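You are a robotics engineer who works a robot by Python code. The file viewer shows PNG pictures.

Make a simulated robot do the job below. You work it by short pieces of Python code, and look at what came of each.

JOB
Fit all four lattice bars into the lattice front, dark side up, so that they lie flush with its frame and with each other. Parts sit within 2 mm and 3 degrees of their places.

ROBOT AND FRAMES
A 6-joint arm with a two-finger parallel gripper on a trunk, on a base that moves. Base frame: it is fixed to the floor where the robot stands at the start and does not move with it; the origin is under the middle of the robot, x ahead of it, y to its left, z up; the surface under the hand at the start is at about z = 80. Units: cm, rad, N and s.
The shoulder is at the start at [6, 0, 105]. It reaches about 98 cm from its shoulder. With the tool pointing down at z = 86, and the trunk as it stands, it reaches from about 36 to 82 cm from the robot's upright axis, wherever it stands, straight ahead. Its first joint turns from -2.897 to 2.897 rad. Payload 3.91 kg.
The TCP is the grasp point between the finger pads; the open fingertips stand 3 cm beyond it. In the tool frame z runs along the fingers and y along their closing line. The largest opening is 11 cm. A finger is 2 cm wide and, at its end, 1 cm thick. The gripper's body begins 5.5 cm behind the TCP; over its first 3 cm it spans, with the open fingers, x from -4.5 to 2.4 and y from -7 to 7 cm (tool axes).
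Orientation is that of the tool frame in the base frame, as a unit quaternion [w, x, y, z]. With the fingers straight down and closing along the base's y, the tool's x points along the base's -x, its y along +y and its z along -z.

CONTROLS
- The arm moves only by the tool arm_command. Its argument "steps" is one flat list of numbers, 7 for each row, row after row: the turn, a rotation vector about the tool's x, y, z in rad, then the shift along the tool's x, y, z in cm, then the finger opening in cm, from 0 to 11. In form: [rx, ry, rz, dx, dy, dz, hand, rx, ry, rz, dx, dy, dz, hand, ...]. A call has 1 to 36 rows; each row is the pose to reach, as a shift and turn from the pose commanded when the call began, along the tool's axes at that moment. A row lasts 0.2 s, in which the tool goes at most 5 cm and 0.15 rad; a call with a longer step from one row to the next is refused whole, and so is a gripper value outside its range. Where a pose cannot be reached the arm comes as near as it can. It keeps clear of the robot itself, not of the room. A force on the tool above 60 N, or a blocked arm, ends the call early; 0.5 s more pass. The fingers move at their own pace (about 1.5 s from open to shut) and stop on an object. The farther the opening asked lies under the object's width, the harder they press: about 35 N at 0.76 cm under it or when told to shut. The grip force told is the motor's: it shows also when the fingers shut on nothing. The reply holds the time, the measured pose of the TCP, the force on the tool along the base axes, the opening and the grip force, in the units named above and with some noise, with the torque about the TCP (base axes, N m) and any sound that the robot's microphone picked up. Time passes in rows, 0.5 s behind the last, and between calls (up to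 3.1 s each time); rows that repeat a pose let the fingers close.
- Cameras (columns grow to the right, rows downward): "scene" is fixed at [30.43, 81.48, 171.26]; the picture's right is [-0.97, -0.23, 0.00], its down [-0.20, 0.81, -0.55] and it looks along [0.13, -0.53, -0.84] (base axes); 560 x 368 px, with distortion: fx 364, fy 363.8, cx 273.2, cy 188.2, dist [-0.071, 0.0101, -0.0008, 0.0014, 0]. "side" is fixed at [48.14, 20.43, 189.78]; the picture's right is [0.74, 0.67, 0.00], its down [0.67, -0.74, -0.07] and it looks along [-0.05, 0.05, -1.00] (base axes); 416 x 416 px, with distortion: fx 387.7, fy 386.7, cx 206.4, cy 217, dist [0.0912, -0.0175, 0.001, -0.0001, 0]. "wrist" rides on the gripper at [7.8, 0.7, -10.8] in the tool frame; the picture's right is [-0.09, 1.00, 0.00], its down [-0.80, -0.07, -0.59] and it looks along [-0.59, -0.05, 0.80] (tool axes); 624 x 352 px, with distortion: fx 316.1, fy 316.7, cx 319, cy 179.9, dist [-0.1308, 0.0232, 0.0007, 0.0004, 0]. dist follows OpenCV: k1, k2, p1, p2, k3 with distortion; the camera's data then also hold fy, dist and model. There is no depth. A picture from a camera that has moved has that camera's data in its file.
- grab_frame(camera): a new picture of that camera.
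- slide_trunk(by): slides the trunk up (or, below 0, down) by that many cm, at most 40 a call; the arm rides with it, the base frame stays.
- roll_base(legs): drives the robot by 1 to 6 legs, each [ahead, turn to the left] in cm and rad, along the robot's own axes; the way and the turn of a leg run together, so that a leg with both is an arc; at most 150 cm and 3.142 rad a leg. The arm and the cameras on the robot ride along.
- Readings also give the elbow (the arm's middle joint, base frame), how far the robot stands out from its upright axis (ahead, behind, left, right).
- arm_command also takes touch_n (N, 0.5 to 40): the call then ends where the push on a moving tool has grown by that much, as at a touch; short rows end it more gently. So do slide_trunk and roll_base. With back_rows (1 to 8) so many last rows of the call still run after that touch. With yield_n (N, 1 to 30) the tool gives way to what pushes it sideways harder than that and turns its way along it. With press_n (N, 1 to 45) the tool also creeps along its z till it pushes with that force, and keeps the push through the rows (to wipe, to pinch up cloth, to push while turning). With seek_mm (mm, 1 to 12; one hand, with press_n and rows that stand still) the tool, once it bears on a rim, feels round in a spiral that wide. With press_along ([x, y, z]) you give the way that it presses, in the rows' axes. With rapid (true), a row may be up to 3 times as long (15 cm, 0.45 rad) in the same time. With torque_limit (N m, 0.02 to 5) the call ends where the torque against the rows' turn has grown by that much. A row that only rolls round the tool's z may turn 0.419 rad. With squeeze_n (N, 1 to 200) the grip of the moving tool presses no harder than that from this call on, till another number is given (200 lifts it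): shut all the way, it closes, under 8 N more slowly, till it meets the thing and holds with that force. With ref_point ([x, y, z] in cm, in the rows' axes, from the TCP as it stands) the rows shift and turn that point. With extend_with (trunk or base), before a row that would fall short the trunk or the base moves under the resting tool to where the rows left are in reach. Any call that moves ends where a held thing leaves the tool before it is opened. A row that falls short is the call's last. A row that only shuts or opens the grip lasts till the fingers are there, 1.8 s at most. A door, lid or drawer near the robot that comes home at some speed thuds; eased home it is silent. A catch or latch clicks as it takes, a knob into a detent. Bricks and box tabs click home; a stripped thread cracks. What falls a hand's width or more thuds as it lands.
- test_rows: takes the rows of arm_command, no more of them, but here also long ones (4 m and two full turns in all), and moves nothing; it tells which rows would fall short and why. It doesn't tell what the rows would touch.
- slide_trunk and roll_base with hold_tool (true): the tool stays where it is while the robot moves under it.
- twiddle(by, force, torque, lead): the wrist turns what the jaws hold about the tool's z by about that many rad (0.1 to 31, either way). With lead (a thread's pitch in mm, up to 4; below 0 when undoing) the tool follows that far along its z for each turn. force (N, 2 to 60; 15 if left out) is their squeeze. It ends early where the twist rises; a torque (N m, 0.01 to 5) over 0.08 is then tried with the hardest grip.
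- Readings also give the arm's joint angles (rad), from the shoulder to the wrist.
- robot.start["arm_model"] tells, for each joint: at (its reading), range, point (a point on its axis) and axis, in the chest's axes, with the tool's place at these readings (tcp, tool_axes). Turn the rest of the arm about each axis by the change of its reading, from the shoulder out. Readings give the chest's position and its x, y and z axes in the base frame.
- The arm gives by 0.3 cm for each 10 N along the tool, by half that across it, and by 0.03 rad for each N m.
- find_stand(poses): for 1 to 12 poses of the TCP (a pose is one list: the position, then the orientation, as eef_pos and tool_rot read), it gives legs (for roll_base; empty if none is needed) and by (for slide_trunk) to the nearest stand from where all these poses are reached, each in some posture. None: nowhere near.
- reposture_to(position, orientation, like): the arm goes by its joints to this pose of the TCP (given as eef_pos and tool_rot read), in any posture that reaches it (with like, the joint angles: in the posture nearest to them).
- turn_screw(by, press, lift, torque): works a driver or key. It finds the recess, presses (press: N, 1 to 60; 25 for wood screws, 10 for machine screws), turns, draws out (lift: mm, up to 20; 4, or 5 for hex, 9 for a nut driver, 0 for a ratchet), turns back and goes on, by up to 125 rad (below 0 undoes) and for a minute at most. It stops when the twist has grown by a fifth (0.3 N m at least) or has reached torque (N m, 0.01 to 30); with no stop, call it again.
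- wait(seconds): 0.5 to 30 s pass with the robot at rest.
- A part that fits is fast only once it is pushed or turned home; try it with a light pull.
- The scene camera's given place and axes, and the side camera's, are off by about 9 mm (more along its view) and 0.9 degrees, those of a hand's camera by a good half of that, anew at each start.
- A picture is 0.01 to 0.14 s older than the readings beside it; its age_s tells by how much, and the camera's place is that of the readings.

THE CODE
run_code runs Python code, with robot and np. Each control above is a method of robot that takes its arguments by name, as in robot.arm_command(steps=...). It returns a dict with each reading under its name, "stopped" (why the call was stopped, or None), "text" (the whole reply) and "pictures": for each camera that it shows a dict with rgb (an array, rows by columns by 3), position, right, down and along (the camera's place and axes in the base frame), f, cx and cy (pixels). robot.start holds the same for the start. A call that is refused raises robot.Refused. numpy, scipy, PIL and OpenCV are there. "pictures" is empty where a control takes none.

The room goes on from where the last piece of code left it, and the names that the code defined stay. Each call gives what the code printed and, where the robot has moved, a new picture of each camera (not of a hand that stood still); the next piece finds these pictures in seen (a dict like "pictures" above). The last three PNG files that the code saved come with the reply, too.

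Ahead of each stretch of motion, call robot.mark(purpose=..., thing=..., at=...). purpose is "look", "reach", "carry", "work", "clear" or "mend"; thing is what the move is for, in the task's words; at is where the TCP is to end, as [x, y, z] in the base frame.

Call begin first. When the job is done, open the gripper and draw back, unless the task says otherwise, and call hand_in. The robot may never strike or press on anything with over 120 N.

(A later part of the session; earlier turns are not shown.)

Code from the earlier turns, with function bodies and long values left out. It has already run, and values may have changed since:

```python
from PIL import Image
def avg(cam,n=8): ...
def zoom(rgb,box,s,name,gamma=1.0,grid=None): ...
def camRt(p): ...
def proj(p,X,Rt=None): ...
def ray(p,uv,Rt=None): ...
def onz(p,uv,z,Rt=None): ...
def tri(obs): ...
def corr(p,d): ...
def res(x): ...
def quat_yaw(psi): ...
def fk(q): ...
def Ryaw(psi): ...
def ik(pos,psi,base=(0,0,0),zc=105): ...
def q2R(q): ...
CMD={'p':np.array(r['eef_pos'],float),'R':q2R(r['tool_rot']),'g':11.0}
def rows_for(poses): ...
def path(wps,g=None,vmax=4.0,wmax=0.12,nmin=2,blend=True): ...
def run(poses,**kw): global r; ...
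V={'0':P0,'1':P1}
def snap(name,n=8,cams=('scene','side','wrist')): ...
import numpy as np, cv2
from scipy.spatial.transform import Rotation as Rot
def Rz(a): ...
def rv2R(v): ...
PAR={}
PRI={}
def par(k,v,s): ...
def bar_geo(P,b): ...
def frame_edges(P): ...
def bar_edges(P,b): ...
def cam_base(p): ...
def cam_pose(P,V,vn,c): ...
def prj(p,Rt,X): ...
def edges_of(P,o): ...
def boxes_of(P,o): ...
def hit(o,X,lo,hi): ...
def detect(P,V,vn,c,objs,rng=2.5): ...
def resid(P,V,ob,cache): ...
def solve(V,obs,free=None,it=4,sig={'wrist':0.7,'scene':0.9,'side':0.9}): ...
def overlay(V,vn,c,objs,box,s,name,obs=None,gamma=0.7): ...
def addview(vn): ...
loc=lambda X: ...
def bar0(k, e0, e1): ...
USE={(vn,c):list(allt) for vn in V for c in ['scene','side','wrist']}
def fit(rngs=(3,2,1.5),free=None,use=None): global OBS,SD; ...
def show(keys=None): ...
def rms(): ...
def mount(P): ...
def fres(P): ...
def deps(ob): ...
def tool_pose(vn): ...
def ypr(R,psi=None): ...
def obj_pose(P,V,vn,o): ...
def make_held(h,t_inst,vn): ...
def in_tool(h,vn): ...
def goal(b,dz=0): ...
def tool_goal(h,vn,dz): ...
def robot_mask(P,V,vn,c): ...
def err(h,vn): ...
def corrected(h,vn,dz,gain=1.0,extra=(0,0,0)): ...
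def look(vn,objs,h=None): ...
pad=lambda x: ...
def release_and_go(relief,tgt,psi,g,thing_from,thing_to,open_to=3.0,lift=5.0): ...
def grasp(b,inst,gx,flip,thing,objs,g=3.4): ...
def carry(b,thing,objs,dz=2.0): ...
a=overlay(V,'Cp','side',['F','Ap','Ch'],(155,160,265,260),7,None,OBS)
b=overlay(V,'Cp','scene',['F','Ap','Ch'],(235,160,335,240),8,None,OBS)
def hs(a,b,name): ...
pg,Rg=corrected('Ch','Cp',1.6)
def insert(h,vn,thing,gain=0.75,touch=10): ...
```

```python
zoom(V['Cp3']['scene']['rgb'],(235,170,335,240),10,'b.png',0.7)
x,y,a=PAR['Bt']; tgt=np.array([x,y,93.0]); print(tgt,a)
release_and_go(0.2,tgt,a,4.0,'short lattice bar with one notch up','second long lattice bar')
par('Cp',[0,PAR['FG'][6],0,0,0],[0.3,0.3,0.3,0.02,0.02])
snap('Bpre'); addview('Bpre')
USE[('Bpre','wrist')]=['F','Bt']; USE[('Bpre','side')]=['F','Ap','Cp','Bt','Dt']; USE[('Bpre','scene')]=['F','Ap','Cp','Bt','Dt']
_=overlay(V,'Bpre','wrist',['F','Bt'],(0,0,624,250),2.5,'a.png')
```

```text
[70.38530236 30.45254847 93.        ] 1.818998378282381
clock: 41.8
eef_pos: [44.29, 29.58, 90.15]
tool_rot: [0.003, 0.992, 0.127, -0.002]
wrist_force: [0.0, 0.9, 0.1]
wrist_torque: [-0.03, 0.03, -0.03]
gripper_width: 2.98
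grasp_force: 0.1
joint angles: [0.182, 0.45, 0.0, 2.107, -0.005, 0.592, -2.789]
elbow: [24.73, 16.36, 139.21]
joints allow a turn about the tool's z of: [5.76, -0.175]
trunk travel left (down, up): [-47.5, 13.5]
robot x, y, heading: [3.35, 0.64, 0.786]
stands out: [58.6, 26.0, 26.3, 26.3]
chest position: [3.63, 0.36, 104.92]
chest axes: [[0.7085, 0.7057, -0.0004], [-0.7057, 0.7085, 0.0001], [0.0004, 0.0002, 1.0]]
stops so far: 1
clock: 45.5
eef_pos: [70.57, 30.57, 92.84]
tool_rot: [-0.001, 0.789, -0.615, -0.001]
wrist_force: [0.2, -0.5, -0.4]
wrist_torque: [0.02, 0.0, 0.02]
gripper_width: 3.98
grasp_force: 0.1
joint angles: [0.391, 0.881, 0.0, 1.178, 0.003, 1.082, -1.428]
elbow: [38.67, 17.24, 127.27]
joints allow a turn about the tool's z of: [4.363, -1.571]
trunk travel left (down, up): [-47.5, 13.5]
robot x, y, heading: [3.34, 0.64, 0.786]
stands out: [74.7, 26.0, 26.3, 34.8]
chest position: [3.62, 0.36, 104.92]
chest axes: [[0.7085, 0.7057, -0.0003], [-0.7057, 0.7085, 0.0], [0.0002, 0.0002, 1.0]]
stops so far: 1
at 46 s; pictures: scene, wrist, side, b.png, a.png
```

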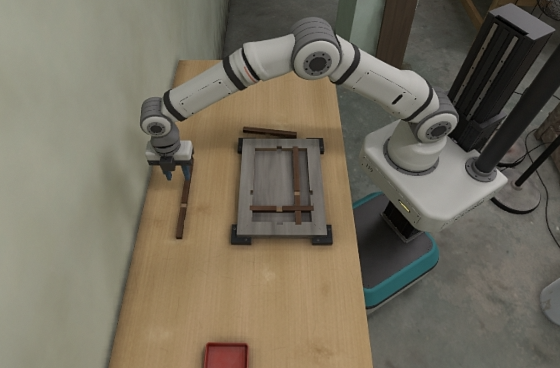

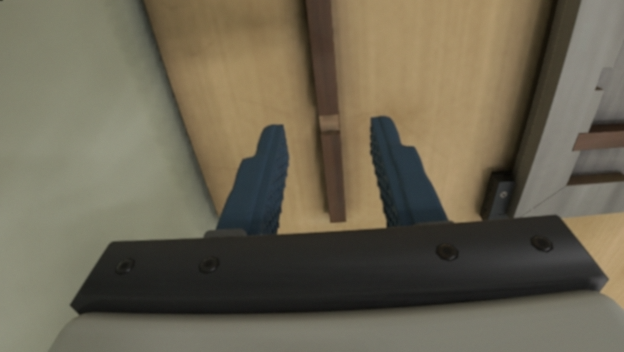

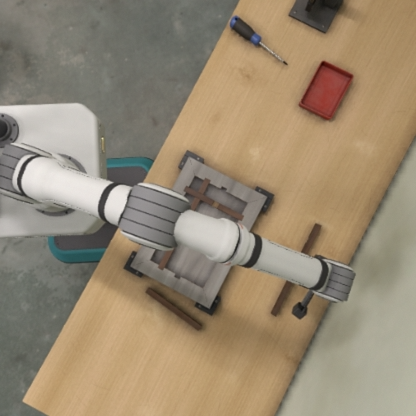

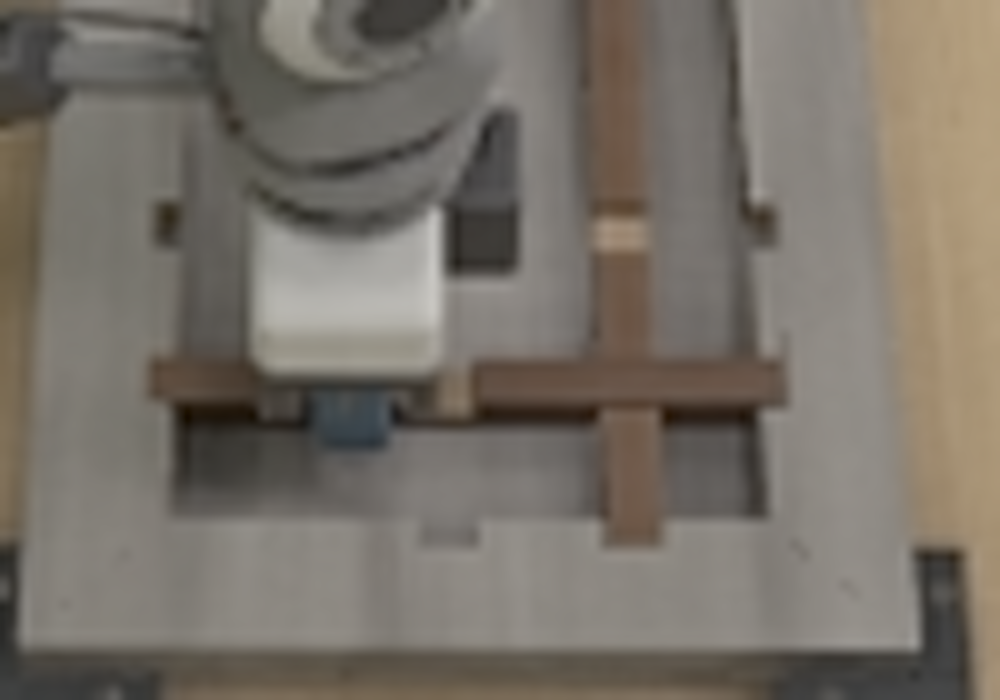

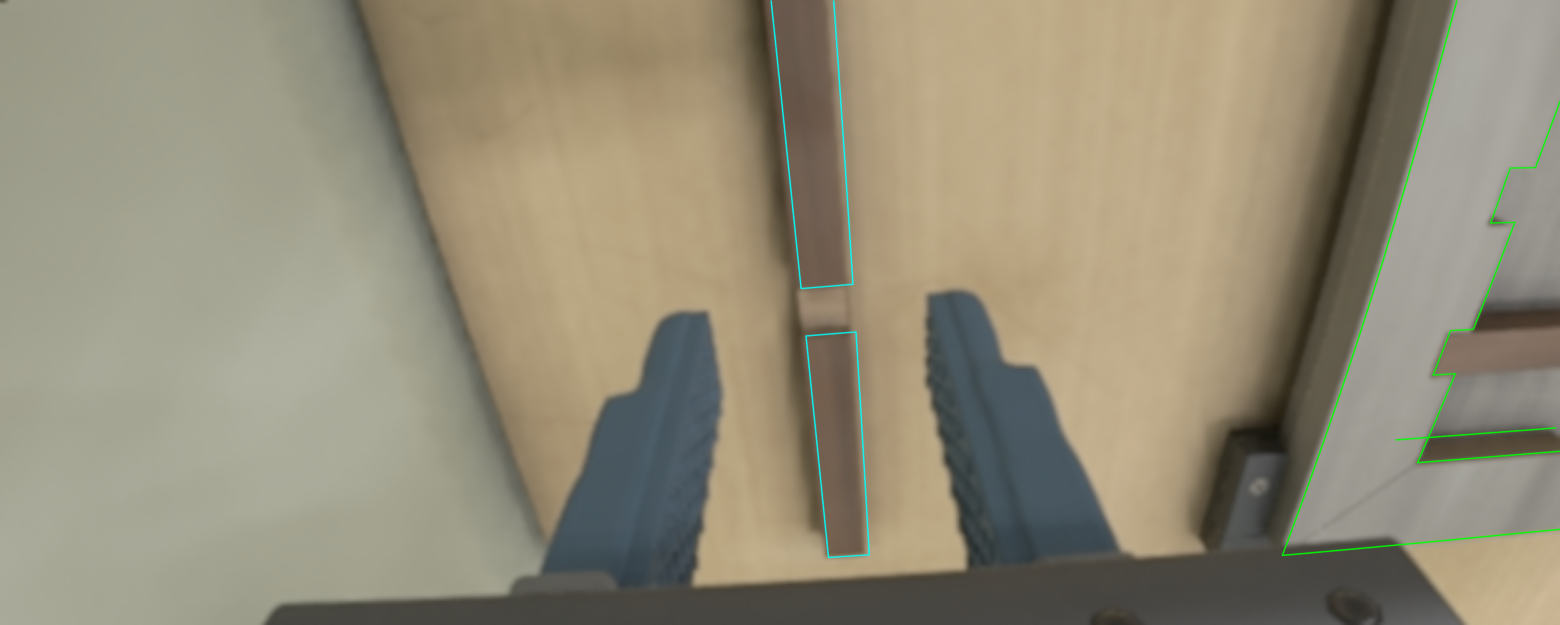

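```python
USE[('Bpre','wrist')]=['F','Bt','Cp']
fit((4,),free=['n_Bpre'],use={k:v for k,v in USE.items() if k[0]=='Bpre'})
fit((2.5,1.5)); show(['cam_wrist','F','FG','BG','Bt','Ap','Cp'])
ok=grasp('B','Bt',0.0,False,'second long lattice bar',['F']); print(ok)
```

```text
cam_wrist [-0.0053  0.0109  0.0015 -0.2317  0.245   0.2452] +- [0.0007 0.0009 0.001  0.0177 0.0242 0.0447]
F [43.385 20.353 83.085  0.246] +- [0.024 0.026 0.042 0.001]
FG [16.543 26.501 24.571 34.555 -4.574  0.59   8.769  3.568  1.641  0.824
  1.38 ] +- [0.017 0.031 0.025 0.036 0.014 0.009 0.016 0.013 0.006 0.004 0.009]
BG [28.143 18.127  1.585  1.379  1.639] +- [0.057 0.044 0.005 0.011 0.012]
Bt [70.445 30.479  1.821] +- [0.035 0.041 0.002]
Ap [-4.584e+00  1.800e-02  5.000e-02  1.568e+00 -3.000e-03] +- [0.028 0.071 0.07  0.004 0.007]
Cp [ 4.90e-02  8.81e+00 -4.80e-02  3.00e-03 -1.00e-03] +- [0.13  0.051 0.092 0.01  0.014]
clock: 47.0
eef_pos: [70.51, 30.52, 85.3]
tool_rot: [0.0, 0.789, -0.614, -0.001]
wrist_force: [0.5, 0.1, 1.3]
wrist_torque: [0.0, 0.01, 0.0]
gripper_width: 3.35
grasp_force: 0.1
joint angles: [0.393, 0.983, 0.0, 1.203, 0.003, 0.958, -1.428]
elbow: [40.58, 18.16, 123.79]
joints allow a turn about the tool's z of: [4.363, -1.571]
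trunk travel left (down, up): [-47.5, 13.5]
robot x, y, heading: [3.34, 0.64, 0.786]
stands out: [74.7, 26.0, 26.3, 34.8]
chest position: [3.61, 0.36, 104.92]
chest axes: [[0.7085, 0.7057, -0.0002], [-0.7057, 0.7085, 0.0], [0.0001, 0.0001, 1.0]]
stops so far: 1
check 136 0.16932858122363514 [ 0.001  0.001 -0.    -0.096  0.096  0.068]
clock: 48.5
eef_pos: [70.41, 30.44, 83.15]
tool_rot: [0.0, 0.789, -0.614, -0.001]
wrist_force: [0.9, 0.0, -0.2]
wrist_torque: [-0.01, -0.02, 0.01]
gripper_width: 3.35
grasp_force: 0.1
joint angles: [0.391, 1.012, 0.0, 1.203, 0.003, 0.927, -1.428]
elbow: [40.96, 18.43, 122.71]
joints allow a turn about the tool's z of: [4.363, -1.571]
trunk travel left (down, up): [-47.5, 13.5]
robot x, y, heading: [3.35, 0.64, 0.786]
stands out: [74.7, 26.0, 26.3, 34.8]
chest position: [3.61, 0.36, 104.92]
chest axes: [[0.7085, 0.7057, -0.0002], [-0.7057, 0.7085, 0.0], [0.0001, 0.0001, 1.0]]
stops so far: 1
clock: 49.5
eef_pos: [70.44, 30.46, 83.12]
tool_rot: [0.0, 0.789, -0.614, -0.001]
wrist_force: [0.2, -0.5, -0.1]
mean force: [0.28, -0.05, 0.13]
wrist_torque: [0.0, 0.02, 0.03]
gripper_width: 1.46
grasp_force: 34.7
joint angles: [0.391, 1.014, 0.0, 1.201, 0.002, 0.927, -1.428]
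elbow: [41.05, 18.23, 122.96]
joints allow a turn about the tool's z of: [4.363, -1.571]
trunk travel left (down, up): [-47.5, 13.5]
robot x, y, heading: [3.35, 0.64, 0.786]
stands out: [74.8, 26.0, 26.3, 34.8]
chest position: [3.61, 0.36, 104.92]
chest axes: [[0.7085, 0.7057, -0.0002], [-0.7057, 0.7085, 0.0], [0.0002, 0.0002, 1.0]]
stops so far: 1
True
at 50 s; pictures: scene, wrist, side, a.png, b.png
```

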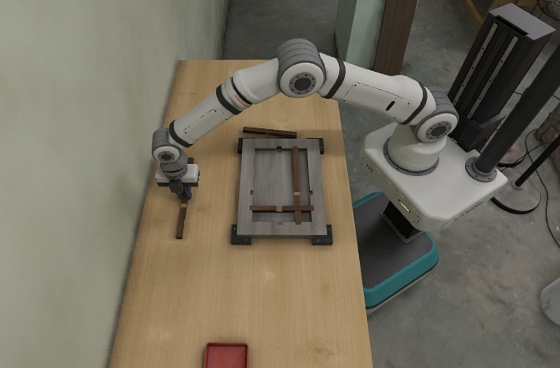

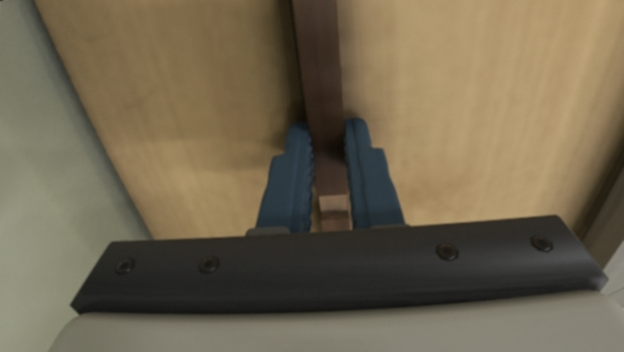

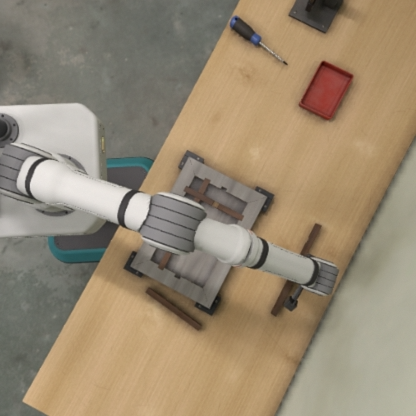

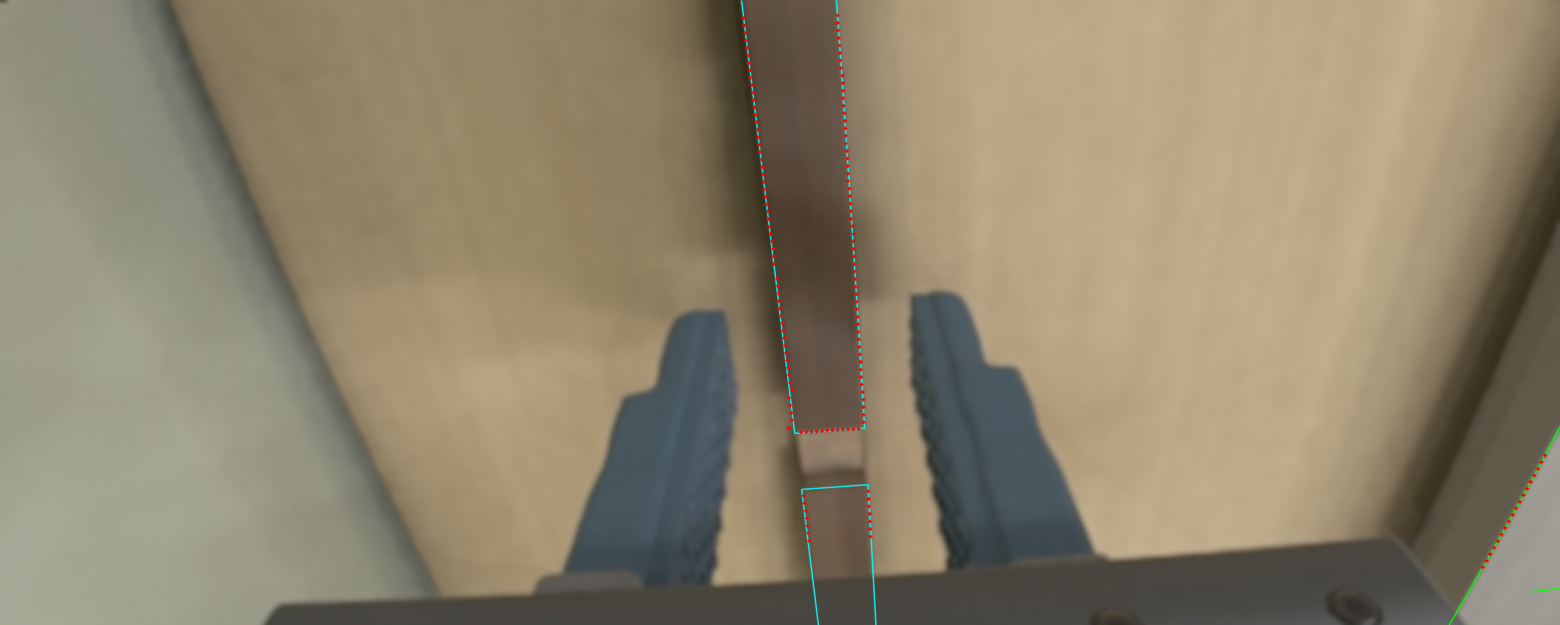

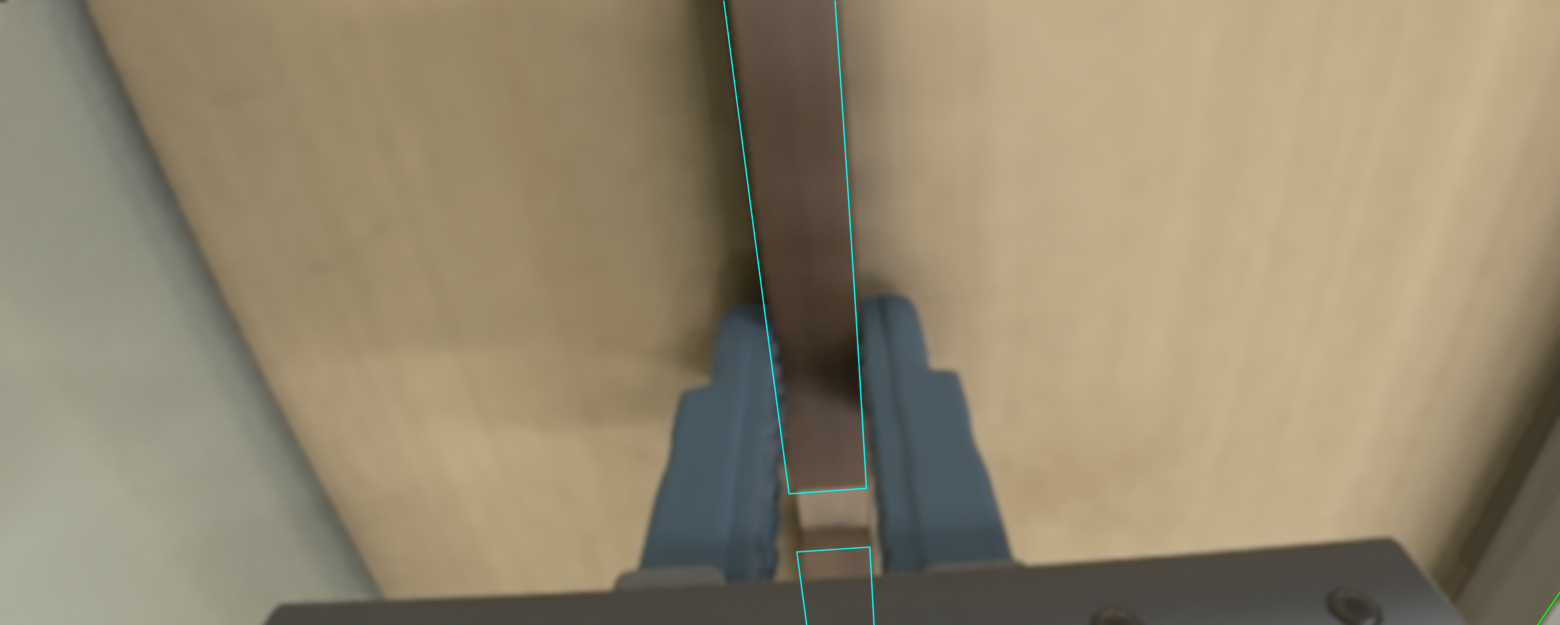

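```python
PRI['Bh'][1][5]=0.08
carry('B','second long lattice bar',['F'])
del USE[('Bc','wrist')]
look('Bp',['F','Ap','Cp','Bh'],'Bh')
fit((1.5,)); err('Bh','Bp'); show(['cam_wrist','F','FG','BG','Bh','Ap','Cp'])
_=overlay(V,'Bp','wrist',['F','Ap','Cp','Bh'],(0,0,624,250),2.5,'a.png',OBS)
a=overlay(V,'Bp','side',['F','Bh'],(150,165,260,295),7,None,OBS); b=overlay(V,'Bp','scene',['F','Bh'],(235,130,335,240),8,None,OBS)
hs(a,b,'b.png')
```

```text
[-0.     0.    -0.001 -0.061  0.078  0.003]
[[-1.0e+00  6.0e-04 -2.8e-03]
 [ 6.0e-04  1.0e+00  2.3e-03]
 [ 2.8e-03  2.3e-03 -1.0e+00]] [ 0.12524884 -0.01892808  1.80473603]
[43.91370707 20.61008512 86.8897041 ] (np.float64(1.8163115638246827), array([0.00215556, 0.00292905]))
clock: 53.0
eef_pos: [44.04, 20.79, 86.86]
tool_rot: [0.0, 0.789, -0.614, -0.001]
wrist_force: [-0.5, 0.5, -0.7]
wrist_torque: [0.01, -0.05, -0.01]
gripper_width: 1.46
grasp_force: 35.5
joint angles: [0.365, 0.449, 0.0, 2.264, 0.005, 0.429, -1.403]
elbow: [26.92, 13.15, 139.56]
joints allow a turn about the tool's z of: [4.363, -1.571]
trunk travel left (down, up): [-47.5, 13.5]
robot x, y, heading: [3.34, 0.64, 0.786]
stands out: [49.0, 26.0, 26.3, 26.3]
chest position: [3.59, 0.34, 104.93]
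chest axes: [[0.7085, 0.7057, 0.0001], [-0.7057, 0.7085, -0.0001], [-0.0001, 0.0, 1.0]]
stops so far: 1
tool [43.905 20.779 86.799] (np.float64(1.8194604800399148), array([0.00148481, 0.00111931])) cmd [43.914 20.61  86.89 ] (np.float64(1.816311563824683), array([0.00215556, 0.00292905]))
[ 0.     -0.      0.0024 -0.0453  0.0964 -0.016 ]
offset along,across,up [cm] [ 0.18  -0.018  1.89 ] roll,pitch,yaw [-0.0016  0.001   0.0065]
offset along,across,up [cm] [ 0.169 -0.017  1.894] roll,pitch,yaw [-0.0016  0.001   0.0065]
cam_wrist [-0.0051  0.0109  0.001  -0.2318  0.2469  0.2369] +- [0.0006 0.0008 0.0009 0.0169 0.0238 0.0437]
F [43.385 20.344 83.082  0.246] +- [0.022 0.024 0.041 0.001]
FG [16.551 26.511 24.577 34.565 -4.575  0.59   8.774  3.572  1.638  0.824
  1.382] +- [0.016 0.029 0.023 0.034 0.013 0.009 0.015 0.013 0.006 0.004 0.009]
BG [28.161 18.132  1.583  1.38   1.638] +- [0.053 0.044 0.004 0.011 0.012]
Bh [ 0.     0.     0.002 -0.048  0.097 -0.018] +- [0.003 0.003 0.003 0.046 0.012 0.053]
Ap [-4.606e+00 -4.100e-02  3.000e-03  1.569e+00  2.000e-03] +- [0.015 0.029 0.034 0.003 0.004]
Cp [ 4.700e-02  8.814e+00 -5.400e-02  5.000e-03 -0.000e+00] +- [0.13  0.04  0.076 0.007 0.012]
at 53 s; pictures: scene, wrist, side, a.png, b.png
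```

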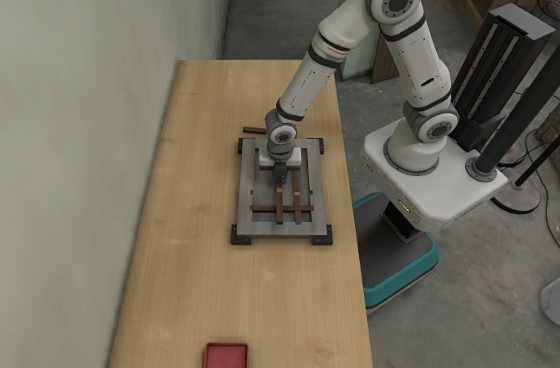

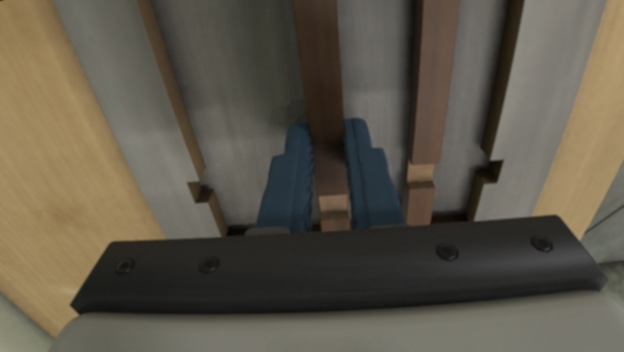

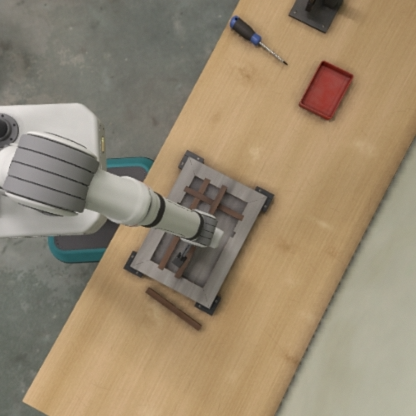

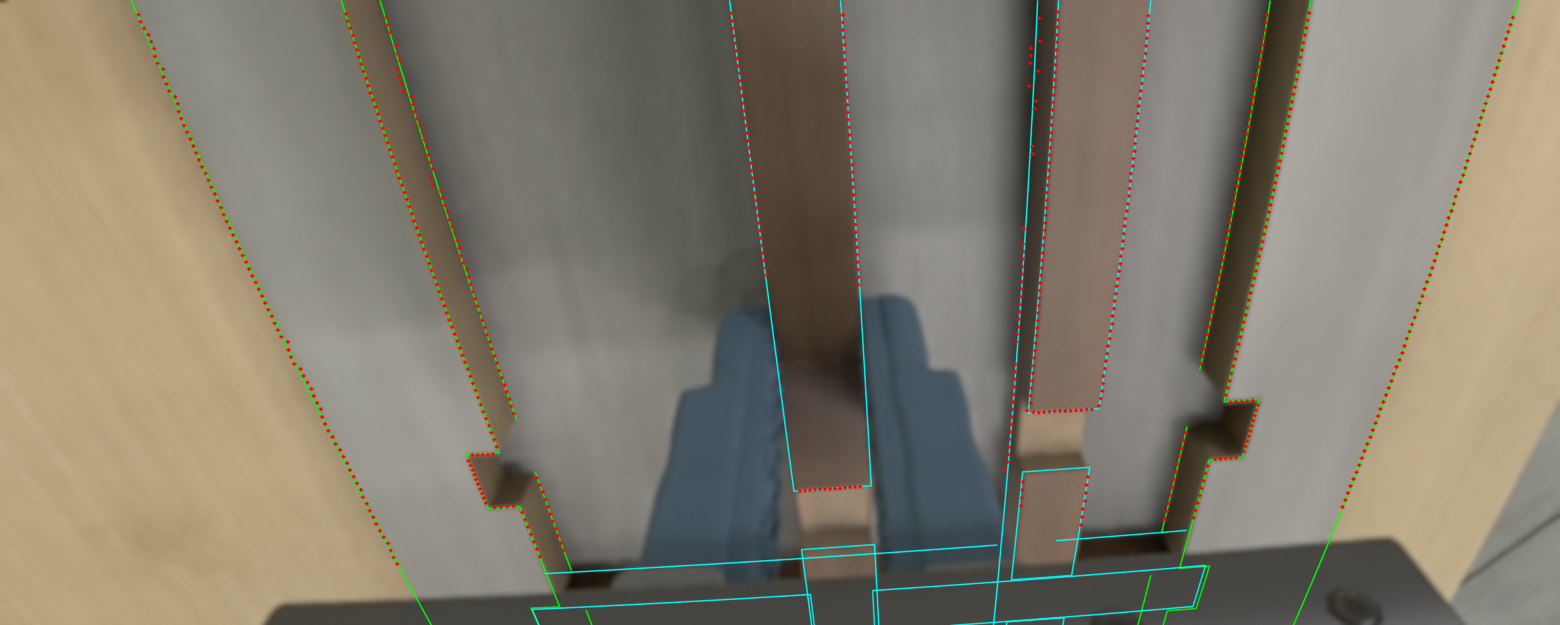

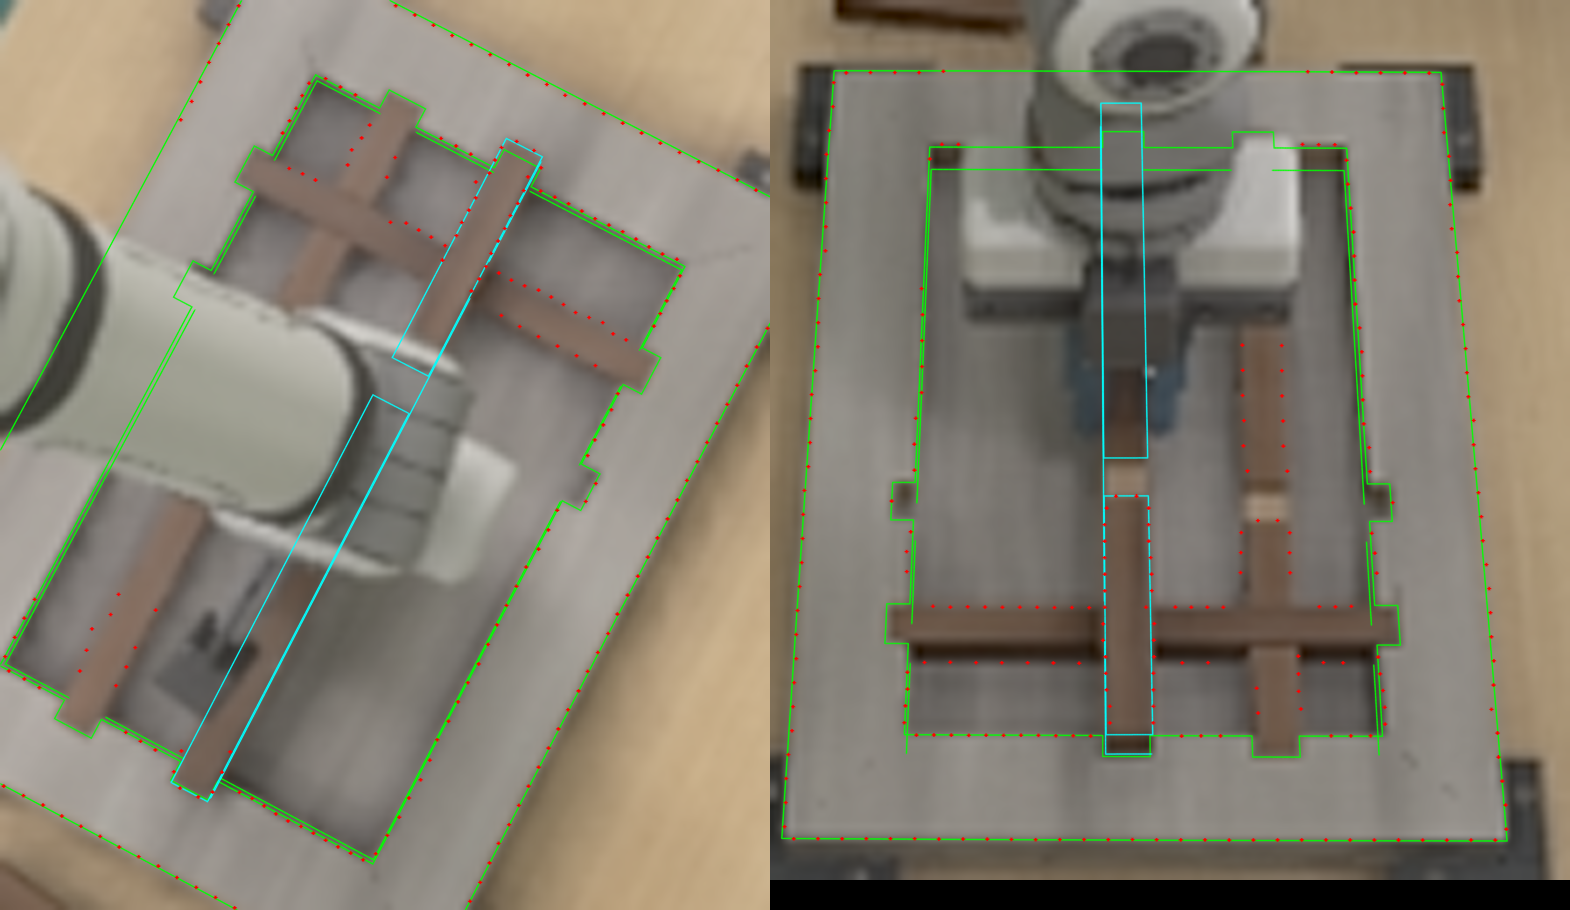

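```python
pg,Rg=corrected('Bh','Bp',1.6); print(pg,ypr(Rg))
robot.mark(purpose='carry',thing='second long lattice bar',at=pg.tolist())
run(path([(pg,Rg)],vmax=1.0))
look('Bp2',['F','Ap','Cp','Bh'],'Bh')
fit((1.5,)); err('Bh','Bp2'); show(['Bh','Ap','Cp'])
```

```text
[43.94262646 20.44110903 86.59540824] (np.float64(1.8098164349410317), array([0.00274566, 0.00474447]))
clock: 53.6
eef_pos: [43.94, 20.6, 86.6]
tool_rot: [0.0, 0.787, -0.617, -0.002]
wrist_force: [-0.2, -0.5, -0.7]
wrist_torque: [0.02, -0.01, 0.0]
gripper_width: 1.46
grasp_force: 35.4
joint angles: [0.367, 0.452, 0.0, 2.269, 0.005, 0.421, -1.398]
elbow: [26.64, 13.06, 139.16]
joints allow a turn about the tool's z of: [4.363, -1.571]
trunk travel left (down, up): [-47.5, 13.5]
robot x, y, heading: [3.34, 0.64, 0.786]
stands out: [48.9, 26.0, 26.3, 26.3]
chest position: [3.61, 0.35, 104.92]
chest axes: [[0.7085, 0.7057, -0.0002], [-0.7057, 0.7085, 0.0001], [0.0002, 0.0001, 1.0]]
stops so far: 1
tool [43.832 20.629 86.527] (np.float64(1.8108678071159794), array([0.00196424, 0.00178077])) cmd [43.943 20.441 86.595] (np.float64(1.8098164349410317), array([0.00274566, 0.00474447]))
[ 0.      0.0001  0.0018 -0.0383  0.0967 -0.0283]
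offset along,across,up [cm] [0.068 0.091 1.618] roll,pitch,yaw [-0.0008  0.0003 -0.0028]
offset along,across,up [cm] [0.064 0.091 1.618] roll,pitch,yaw [-0.0008  0.0003 -0.0025]
Bh [ 0.     0.     0.002 -0.039  0.097 -0.03 ] +- [0.003 0.003 0.002 0.039 0.009 0.045]
Ap [-4.612e+00 -3.800e-02 -7.000e-03  1.570e+00  3.000e-03] +- [0.013 0.026 0.031 0.002 0.004]
Cp [ 4.800e-02  8.816e+00 -5.600e-02  5.000e-03  0.000e+00] +- [0.13  0.035 0.067 0.006 0.011]
at 54 s; pictures: scene, wrist, side
```

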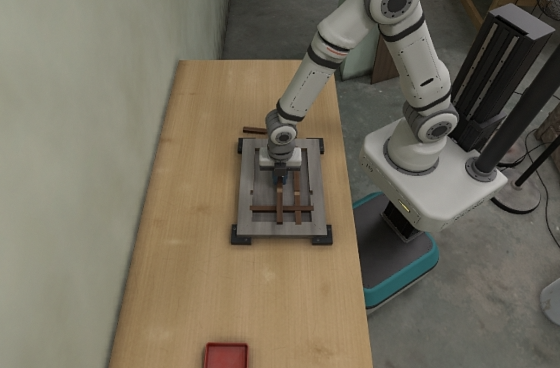

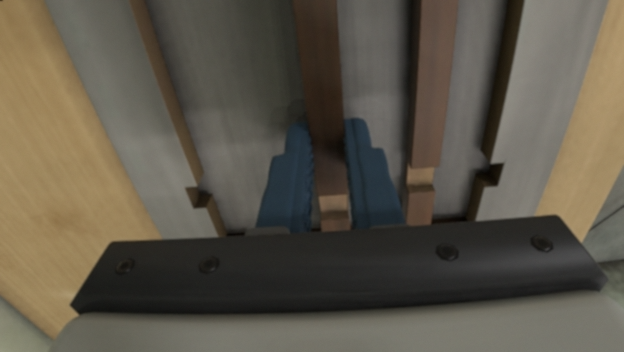

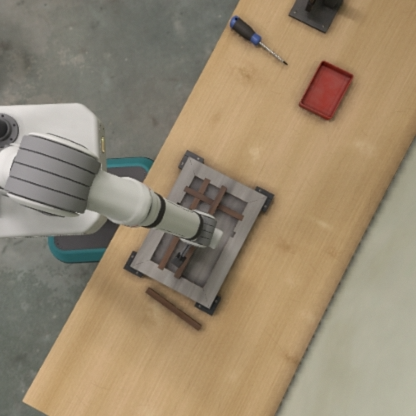

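```python
insert('Bh','Bp2','second long lattice bar',gain=0.75)
look('Bp3',['F','Ap','Cp','Bh'],'Bh')
a=overlay(V,'Bp3','side',[],(150,165,260,295),7,None); b=overlay(V,'Bp3','scene',[],(235,130,335,240),8,None)
hs(a,b,'b.png')
```

```text
offset along,across,up [cm] [0.064 0.091 1.618] roll,pitch,yaw [-0.0008  0.0003 -0.0025]
clock: 55.6
eef_pos: [44.02, 20.39, 84.89]
tool_rot: [-0.004, 0.787, -0.616, -0.009]
wrist_force: [1.0, 3.2, 8.0]
wrist_torque: [0.39, 0.01, 0.07]
gripper_width: 1.46
grasp_force: 34.7
joint angles: [0.38, 0.497, 0.0, 2.265, 0.052, 0.382, -1.461]
elbow: [28.35, 13.54, 138.48]
joints allow a turn about the tool's z of: [4.363, -1.571]
trunk travel left (down, up): [-47.5, 13.5]
robot x, y, heading: [3.34, 0.64, 0.786]
stands out: [48.9, 26.0, 26.3, 26.3]
chest position: [3.58, 0.34, 104.93]
chest axes: [[0.7085, 0.7057, 0.0001], [-0.7057, 0.7085, -0.0001], [-0.0002, 0.0, 1.0]]
stops so far: 1
tool [43.99  20.478 84.868] (np.float64(1.8155700644473387), array([0.01709153, 0.01021134])) cmd [44.022 20.411 84.727] (np.float64(1.8116677043242113), array([0.00281892, 0.00537364]))
[-0.      0.0005  0.0008 -0.0955  0.0896  0.0259]
offset along,across,up [cm] [-0.136 -0.025  0.005] roll,pitch,yaw [ 0.0038 -0.0161  0.001 ]
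at 56 s; pictures: scene, wrist, side, b.png
```

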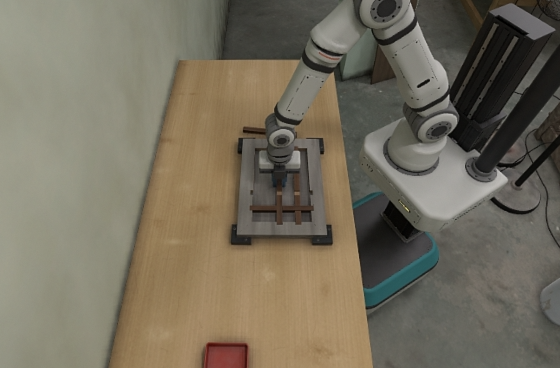

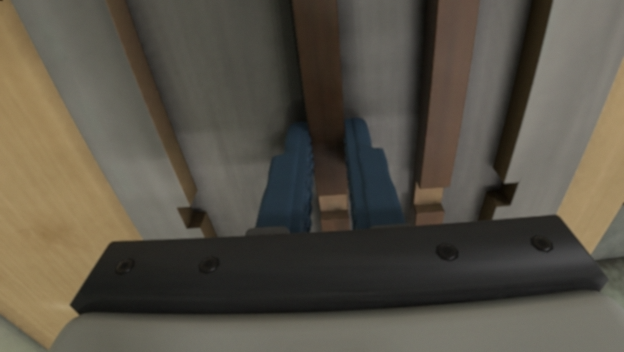

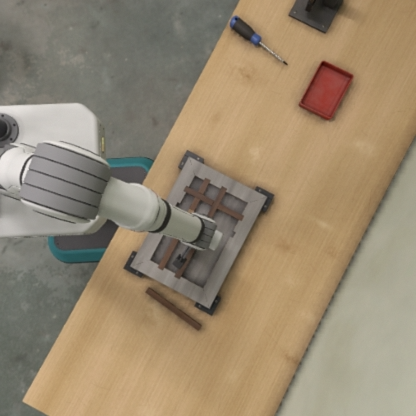

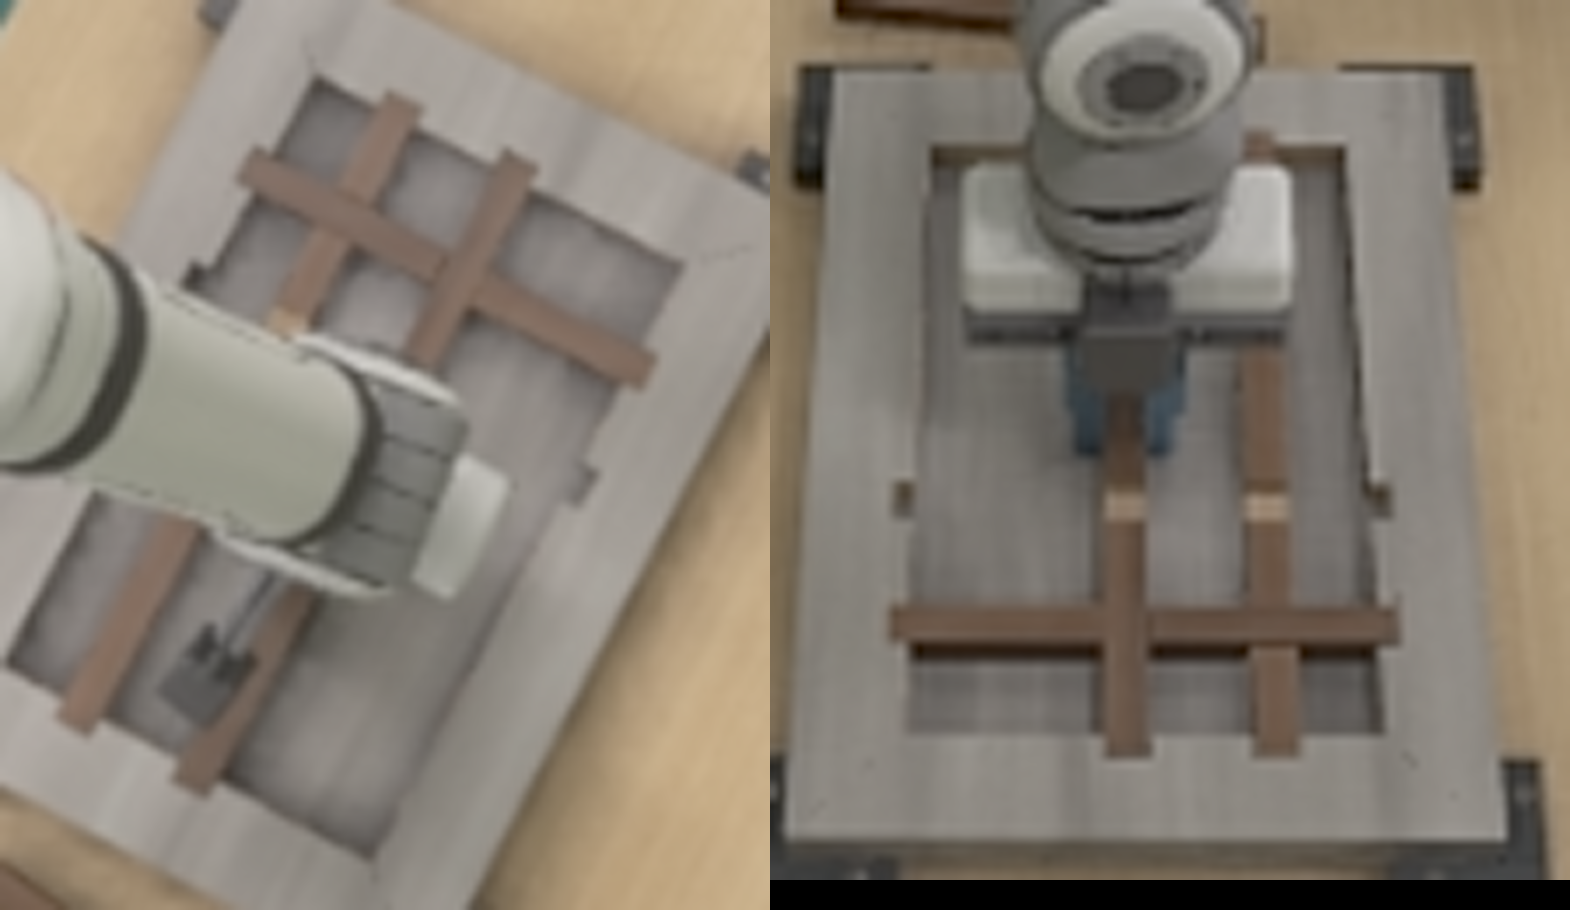

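```python
par('Bp',[PAR['FG'][5],0,0,np.pi/2,0],[0.3,0.3,0.3,0.02,0.03])
PRI['n_Bp3'][1][:]=[0.003]*3+[0.1]*3
for c in ['scene','side','wrist']: USE[('Bp3',c)]=['F','Ap','Cp','Bp']
fit((3,2,1.5),free=['n_Bp3','Bp'],use={k:v for k,v in USE.items() if k[0]=='Bp3'}); show(['Bp','n_Bp3']); print(PAR['FG'][5]); rms()
_=overlay(V,'Bp3','wrist',['F','Ap','Cp','Bp'],(100,0,560,250),3.4,'a.png',OBS)
b=overlay(V,'Bp3','scene',[],(265,195,315,230),16,None); c=overlay(V,'Bp3','side',[],(150,255,195,290),16,None); hs(b,c,'b.png')
```

```text
Bp [ 0.614 -0.088  0.03   1.571  0.015] +- [0.015 0.078 0.075 0.003 0.016]
n_Bp3 [-0.0011  0.0032 -0.0005  0.0509  0.0033 -0.0696] +- [0.0014 0.0008 0.0009 0.0178 0.024  0.0096]
0.5905326163994836
('Bp3', 'scene', 'F') 168 0.09 | ('Bp3', 'scene', 'Ap') 24 0.27 | ('Bp3', 'scene', 'Cp') 28 0.19 | ('Bp3', 'scene', 'Bp') 18 0.2 | ('Bp3', 'side', 'F') 190 0.1 | ('Bp3', 'side', 'Ap') 13 0.59 | ('Bp3', 'side', 'Cp') 28 0.33 | ('Bp3', 'side', 'Bp') 8 0.25 | ('Bp3', 'wrist', 'F') 430 0.14 | ('Bp3', 'wrist', 'Ap') 172 0.21 | ('Bp3', 'wrist', 'Bp') 87 0.12 |
at 56 s; pictures: a.png, b.png
```

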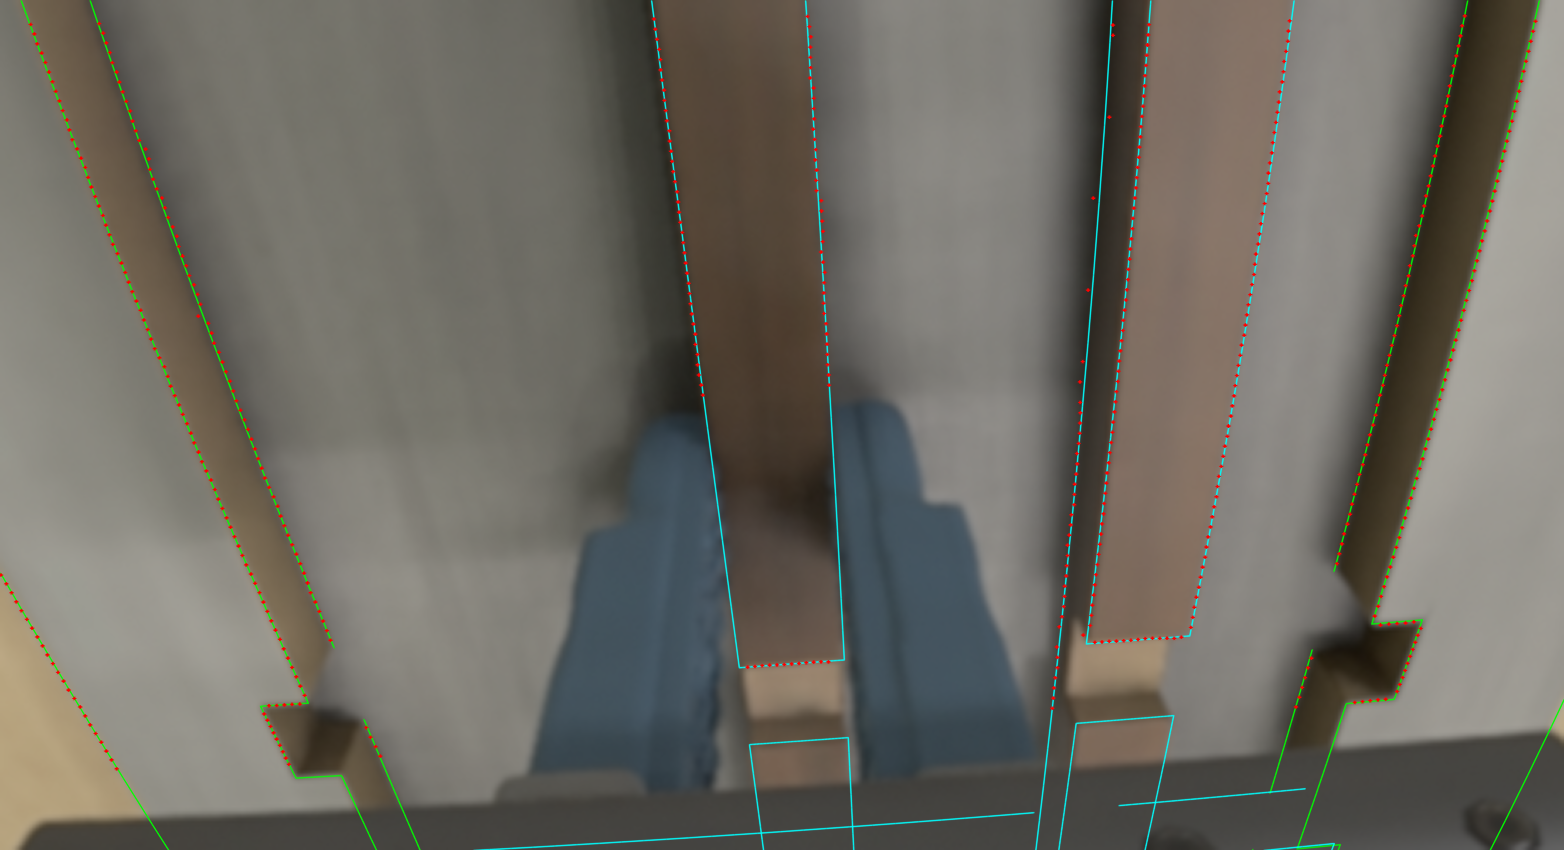

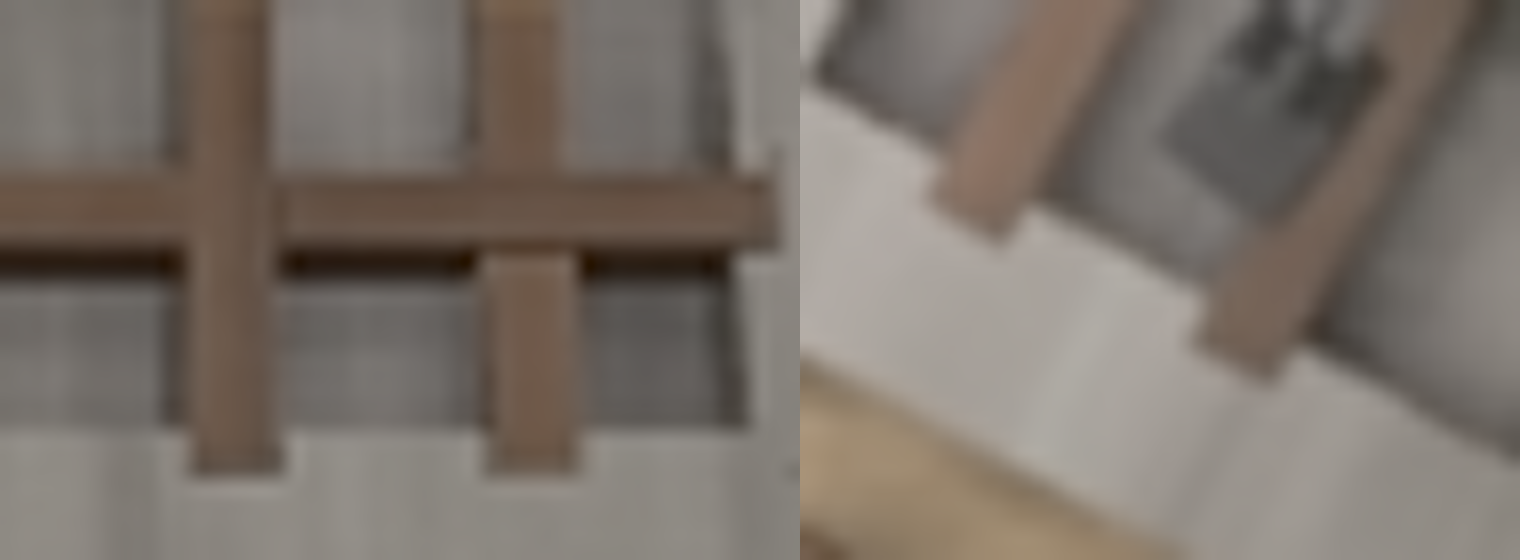

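```python
p=CMD['p'].copy(); R0=CMD['R'].copy()
robot.mark(purpose='work',thing='second long lattice bar (press home)',at=(p-[0,0,0.1]).tolist())
run([(p-[0,0,0.15],R0,0.0),(p-[0,0,0.3],R0,0.0),(p-[0,0,0.3],R0,0.0)])
snap('Bp4'); addview('Bp4'); PRI['n_Bp4'][1][:]=[0.003]*3+[0.1]*3
for c in ['scene','side','wrist']: USE[('Bp4',c)]=['F','Ap','Cp','Bp']
fit((3,2,1.5),free=['n_Bp4','Bp'],use={k:v for k,v in USE.items() if k[0]=='Bp4'}); show(['Bp','n_Bp4'])
for vn in ['Bp3','Bp4']:
    R,t=tool_pose(vn); print(t,ypr(R))
b=overlay(V,'Bp4','scene',[],(265,195,315,230),16,None); c=overlay(V,'Bp4','side',[],(150,255,195,290),16,None); hs(b,c,'b.png')
```

```text
clock: 56.3
eef_pos: [44.02, 20.39, 84.89]
tool_rot: [-0.004, 0.787, -0.617, -0.009]
wrist_force: [-2.4, 2.2, 15.5]
wrist_torque: [0.3, 0.06, 0.04]
gripper_width: 1.46
grasp_force: 34.9
joint angles: [0.38, 0.499, 0.0, 2.264, 0.051, 0.382, -1.457]
elbow: [28.43, 13.25, 138.36]
joints allow a turn about the tool's z of: [4.363, -1.571]
trunk travel left (down, up): [-47.5, 13.5]
robot x, y, heading: [3.34, 0.64, 0.786]
stands out: [48.9, 26.0, 26.3, 26.3]
chest position: [3.53, 0.4, 104.98]
chest axes: [[0.7085, 0.7057, 0.0007], [-0.7057, 0.7085, -0.0005], [-0.0008, -0.0001, 1.0]]
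stops so far: 1
Bp [ 0.612 -0.088  0.028  1.571  0.015] +- [0.016 0.078 0.077 0.003 0.016]
n_Bp4 [-0.0008  0.0018 -0.0005  0.0364  0.0028 -0.0747] +- [0.0014 0.0008 0.0009 0.018  0.0241 0.0096]
[43.99708623 20.47965951 84.86731931] (np.float64(1.815672562423967), array([0.01677638, 0.0109975 ]))
[43.99534614 20.48009204 84.86345908] (np.float64(1.815775643119287), array([0.01593271, 0.00973139]))
at 56 s; pictures: scene, wrist, side, b.png
```

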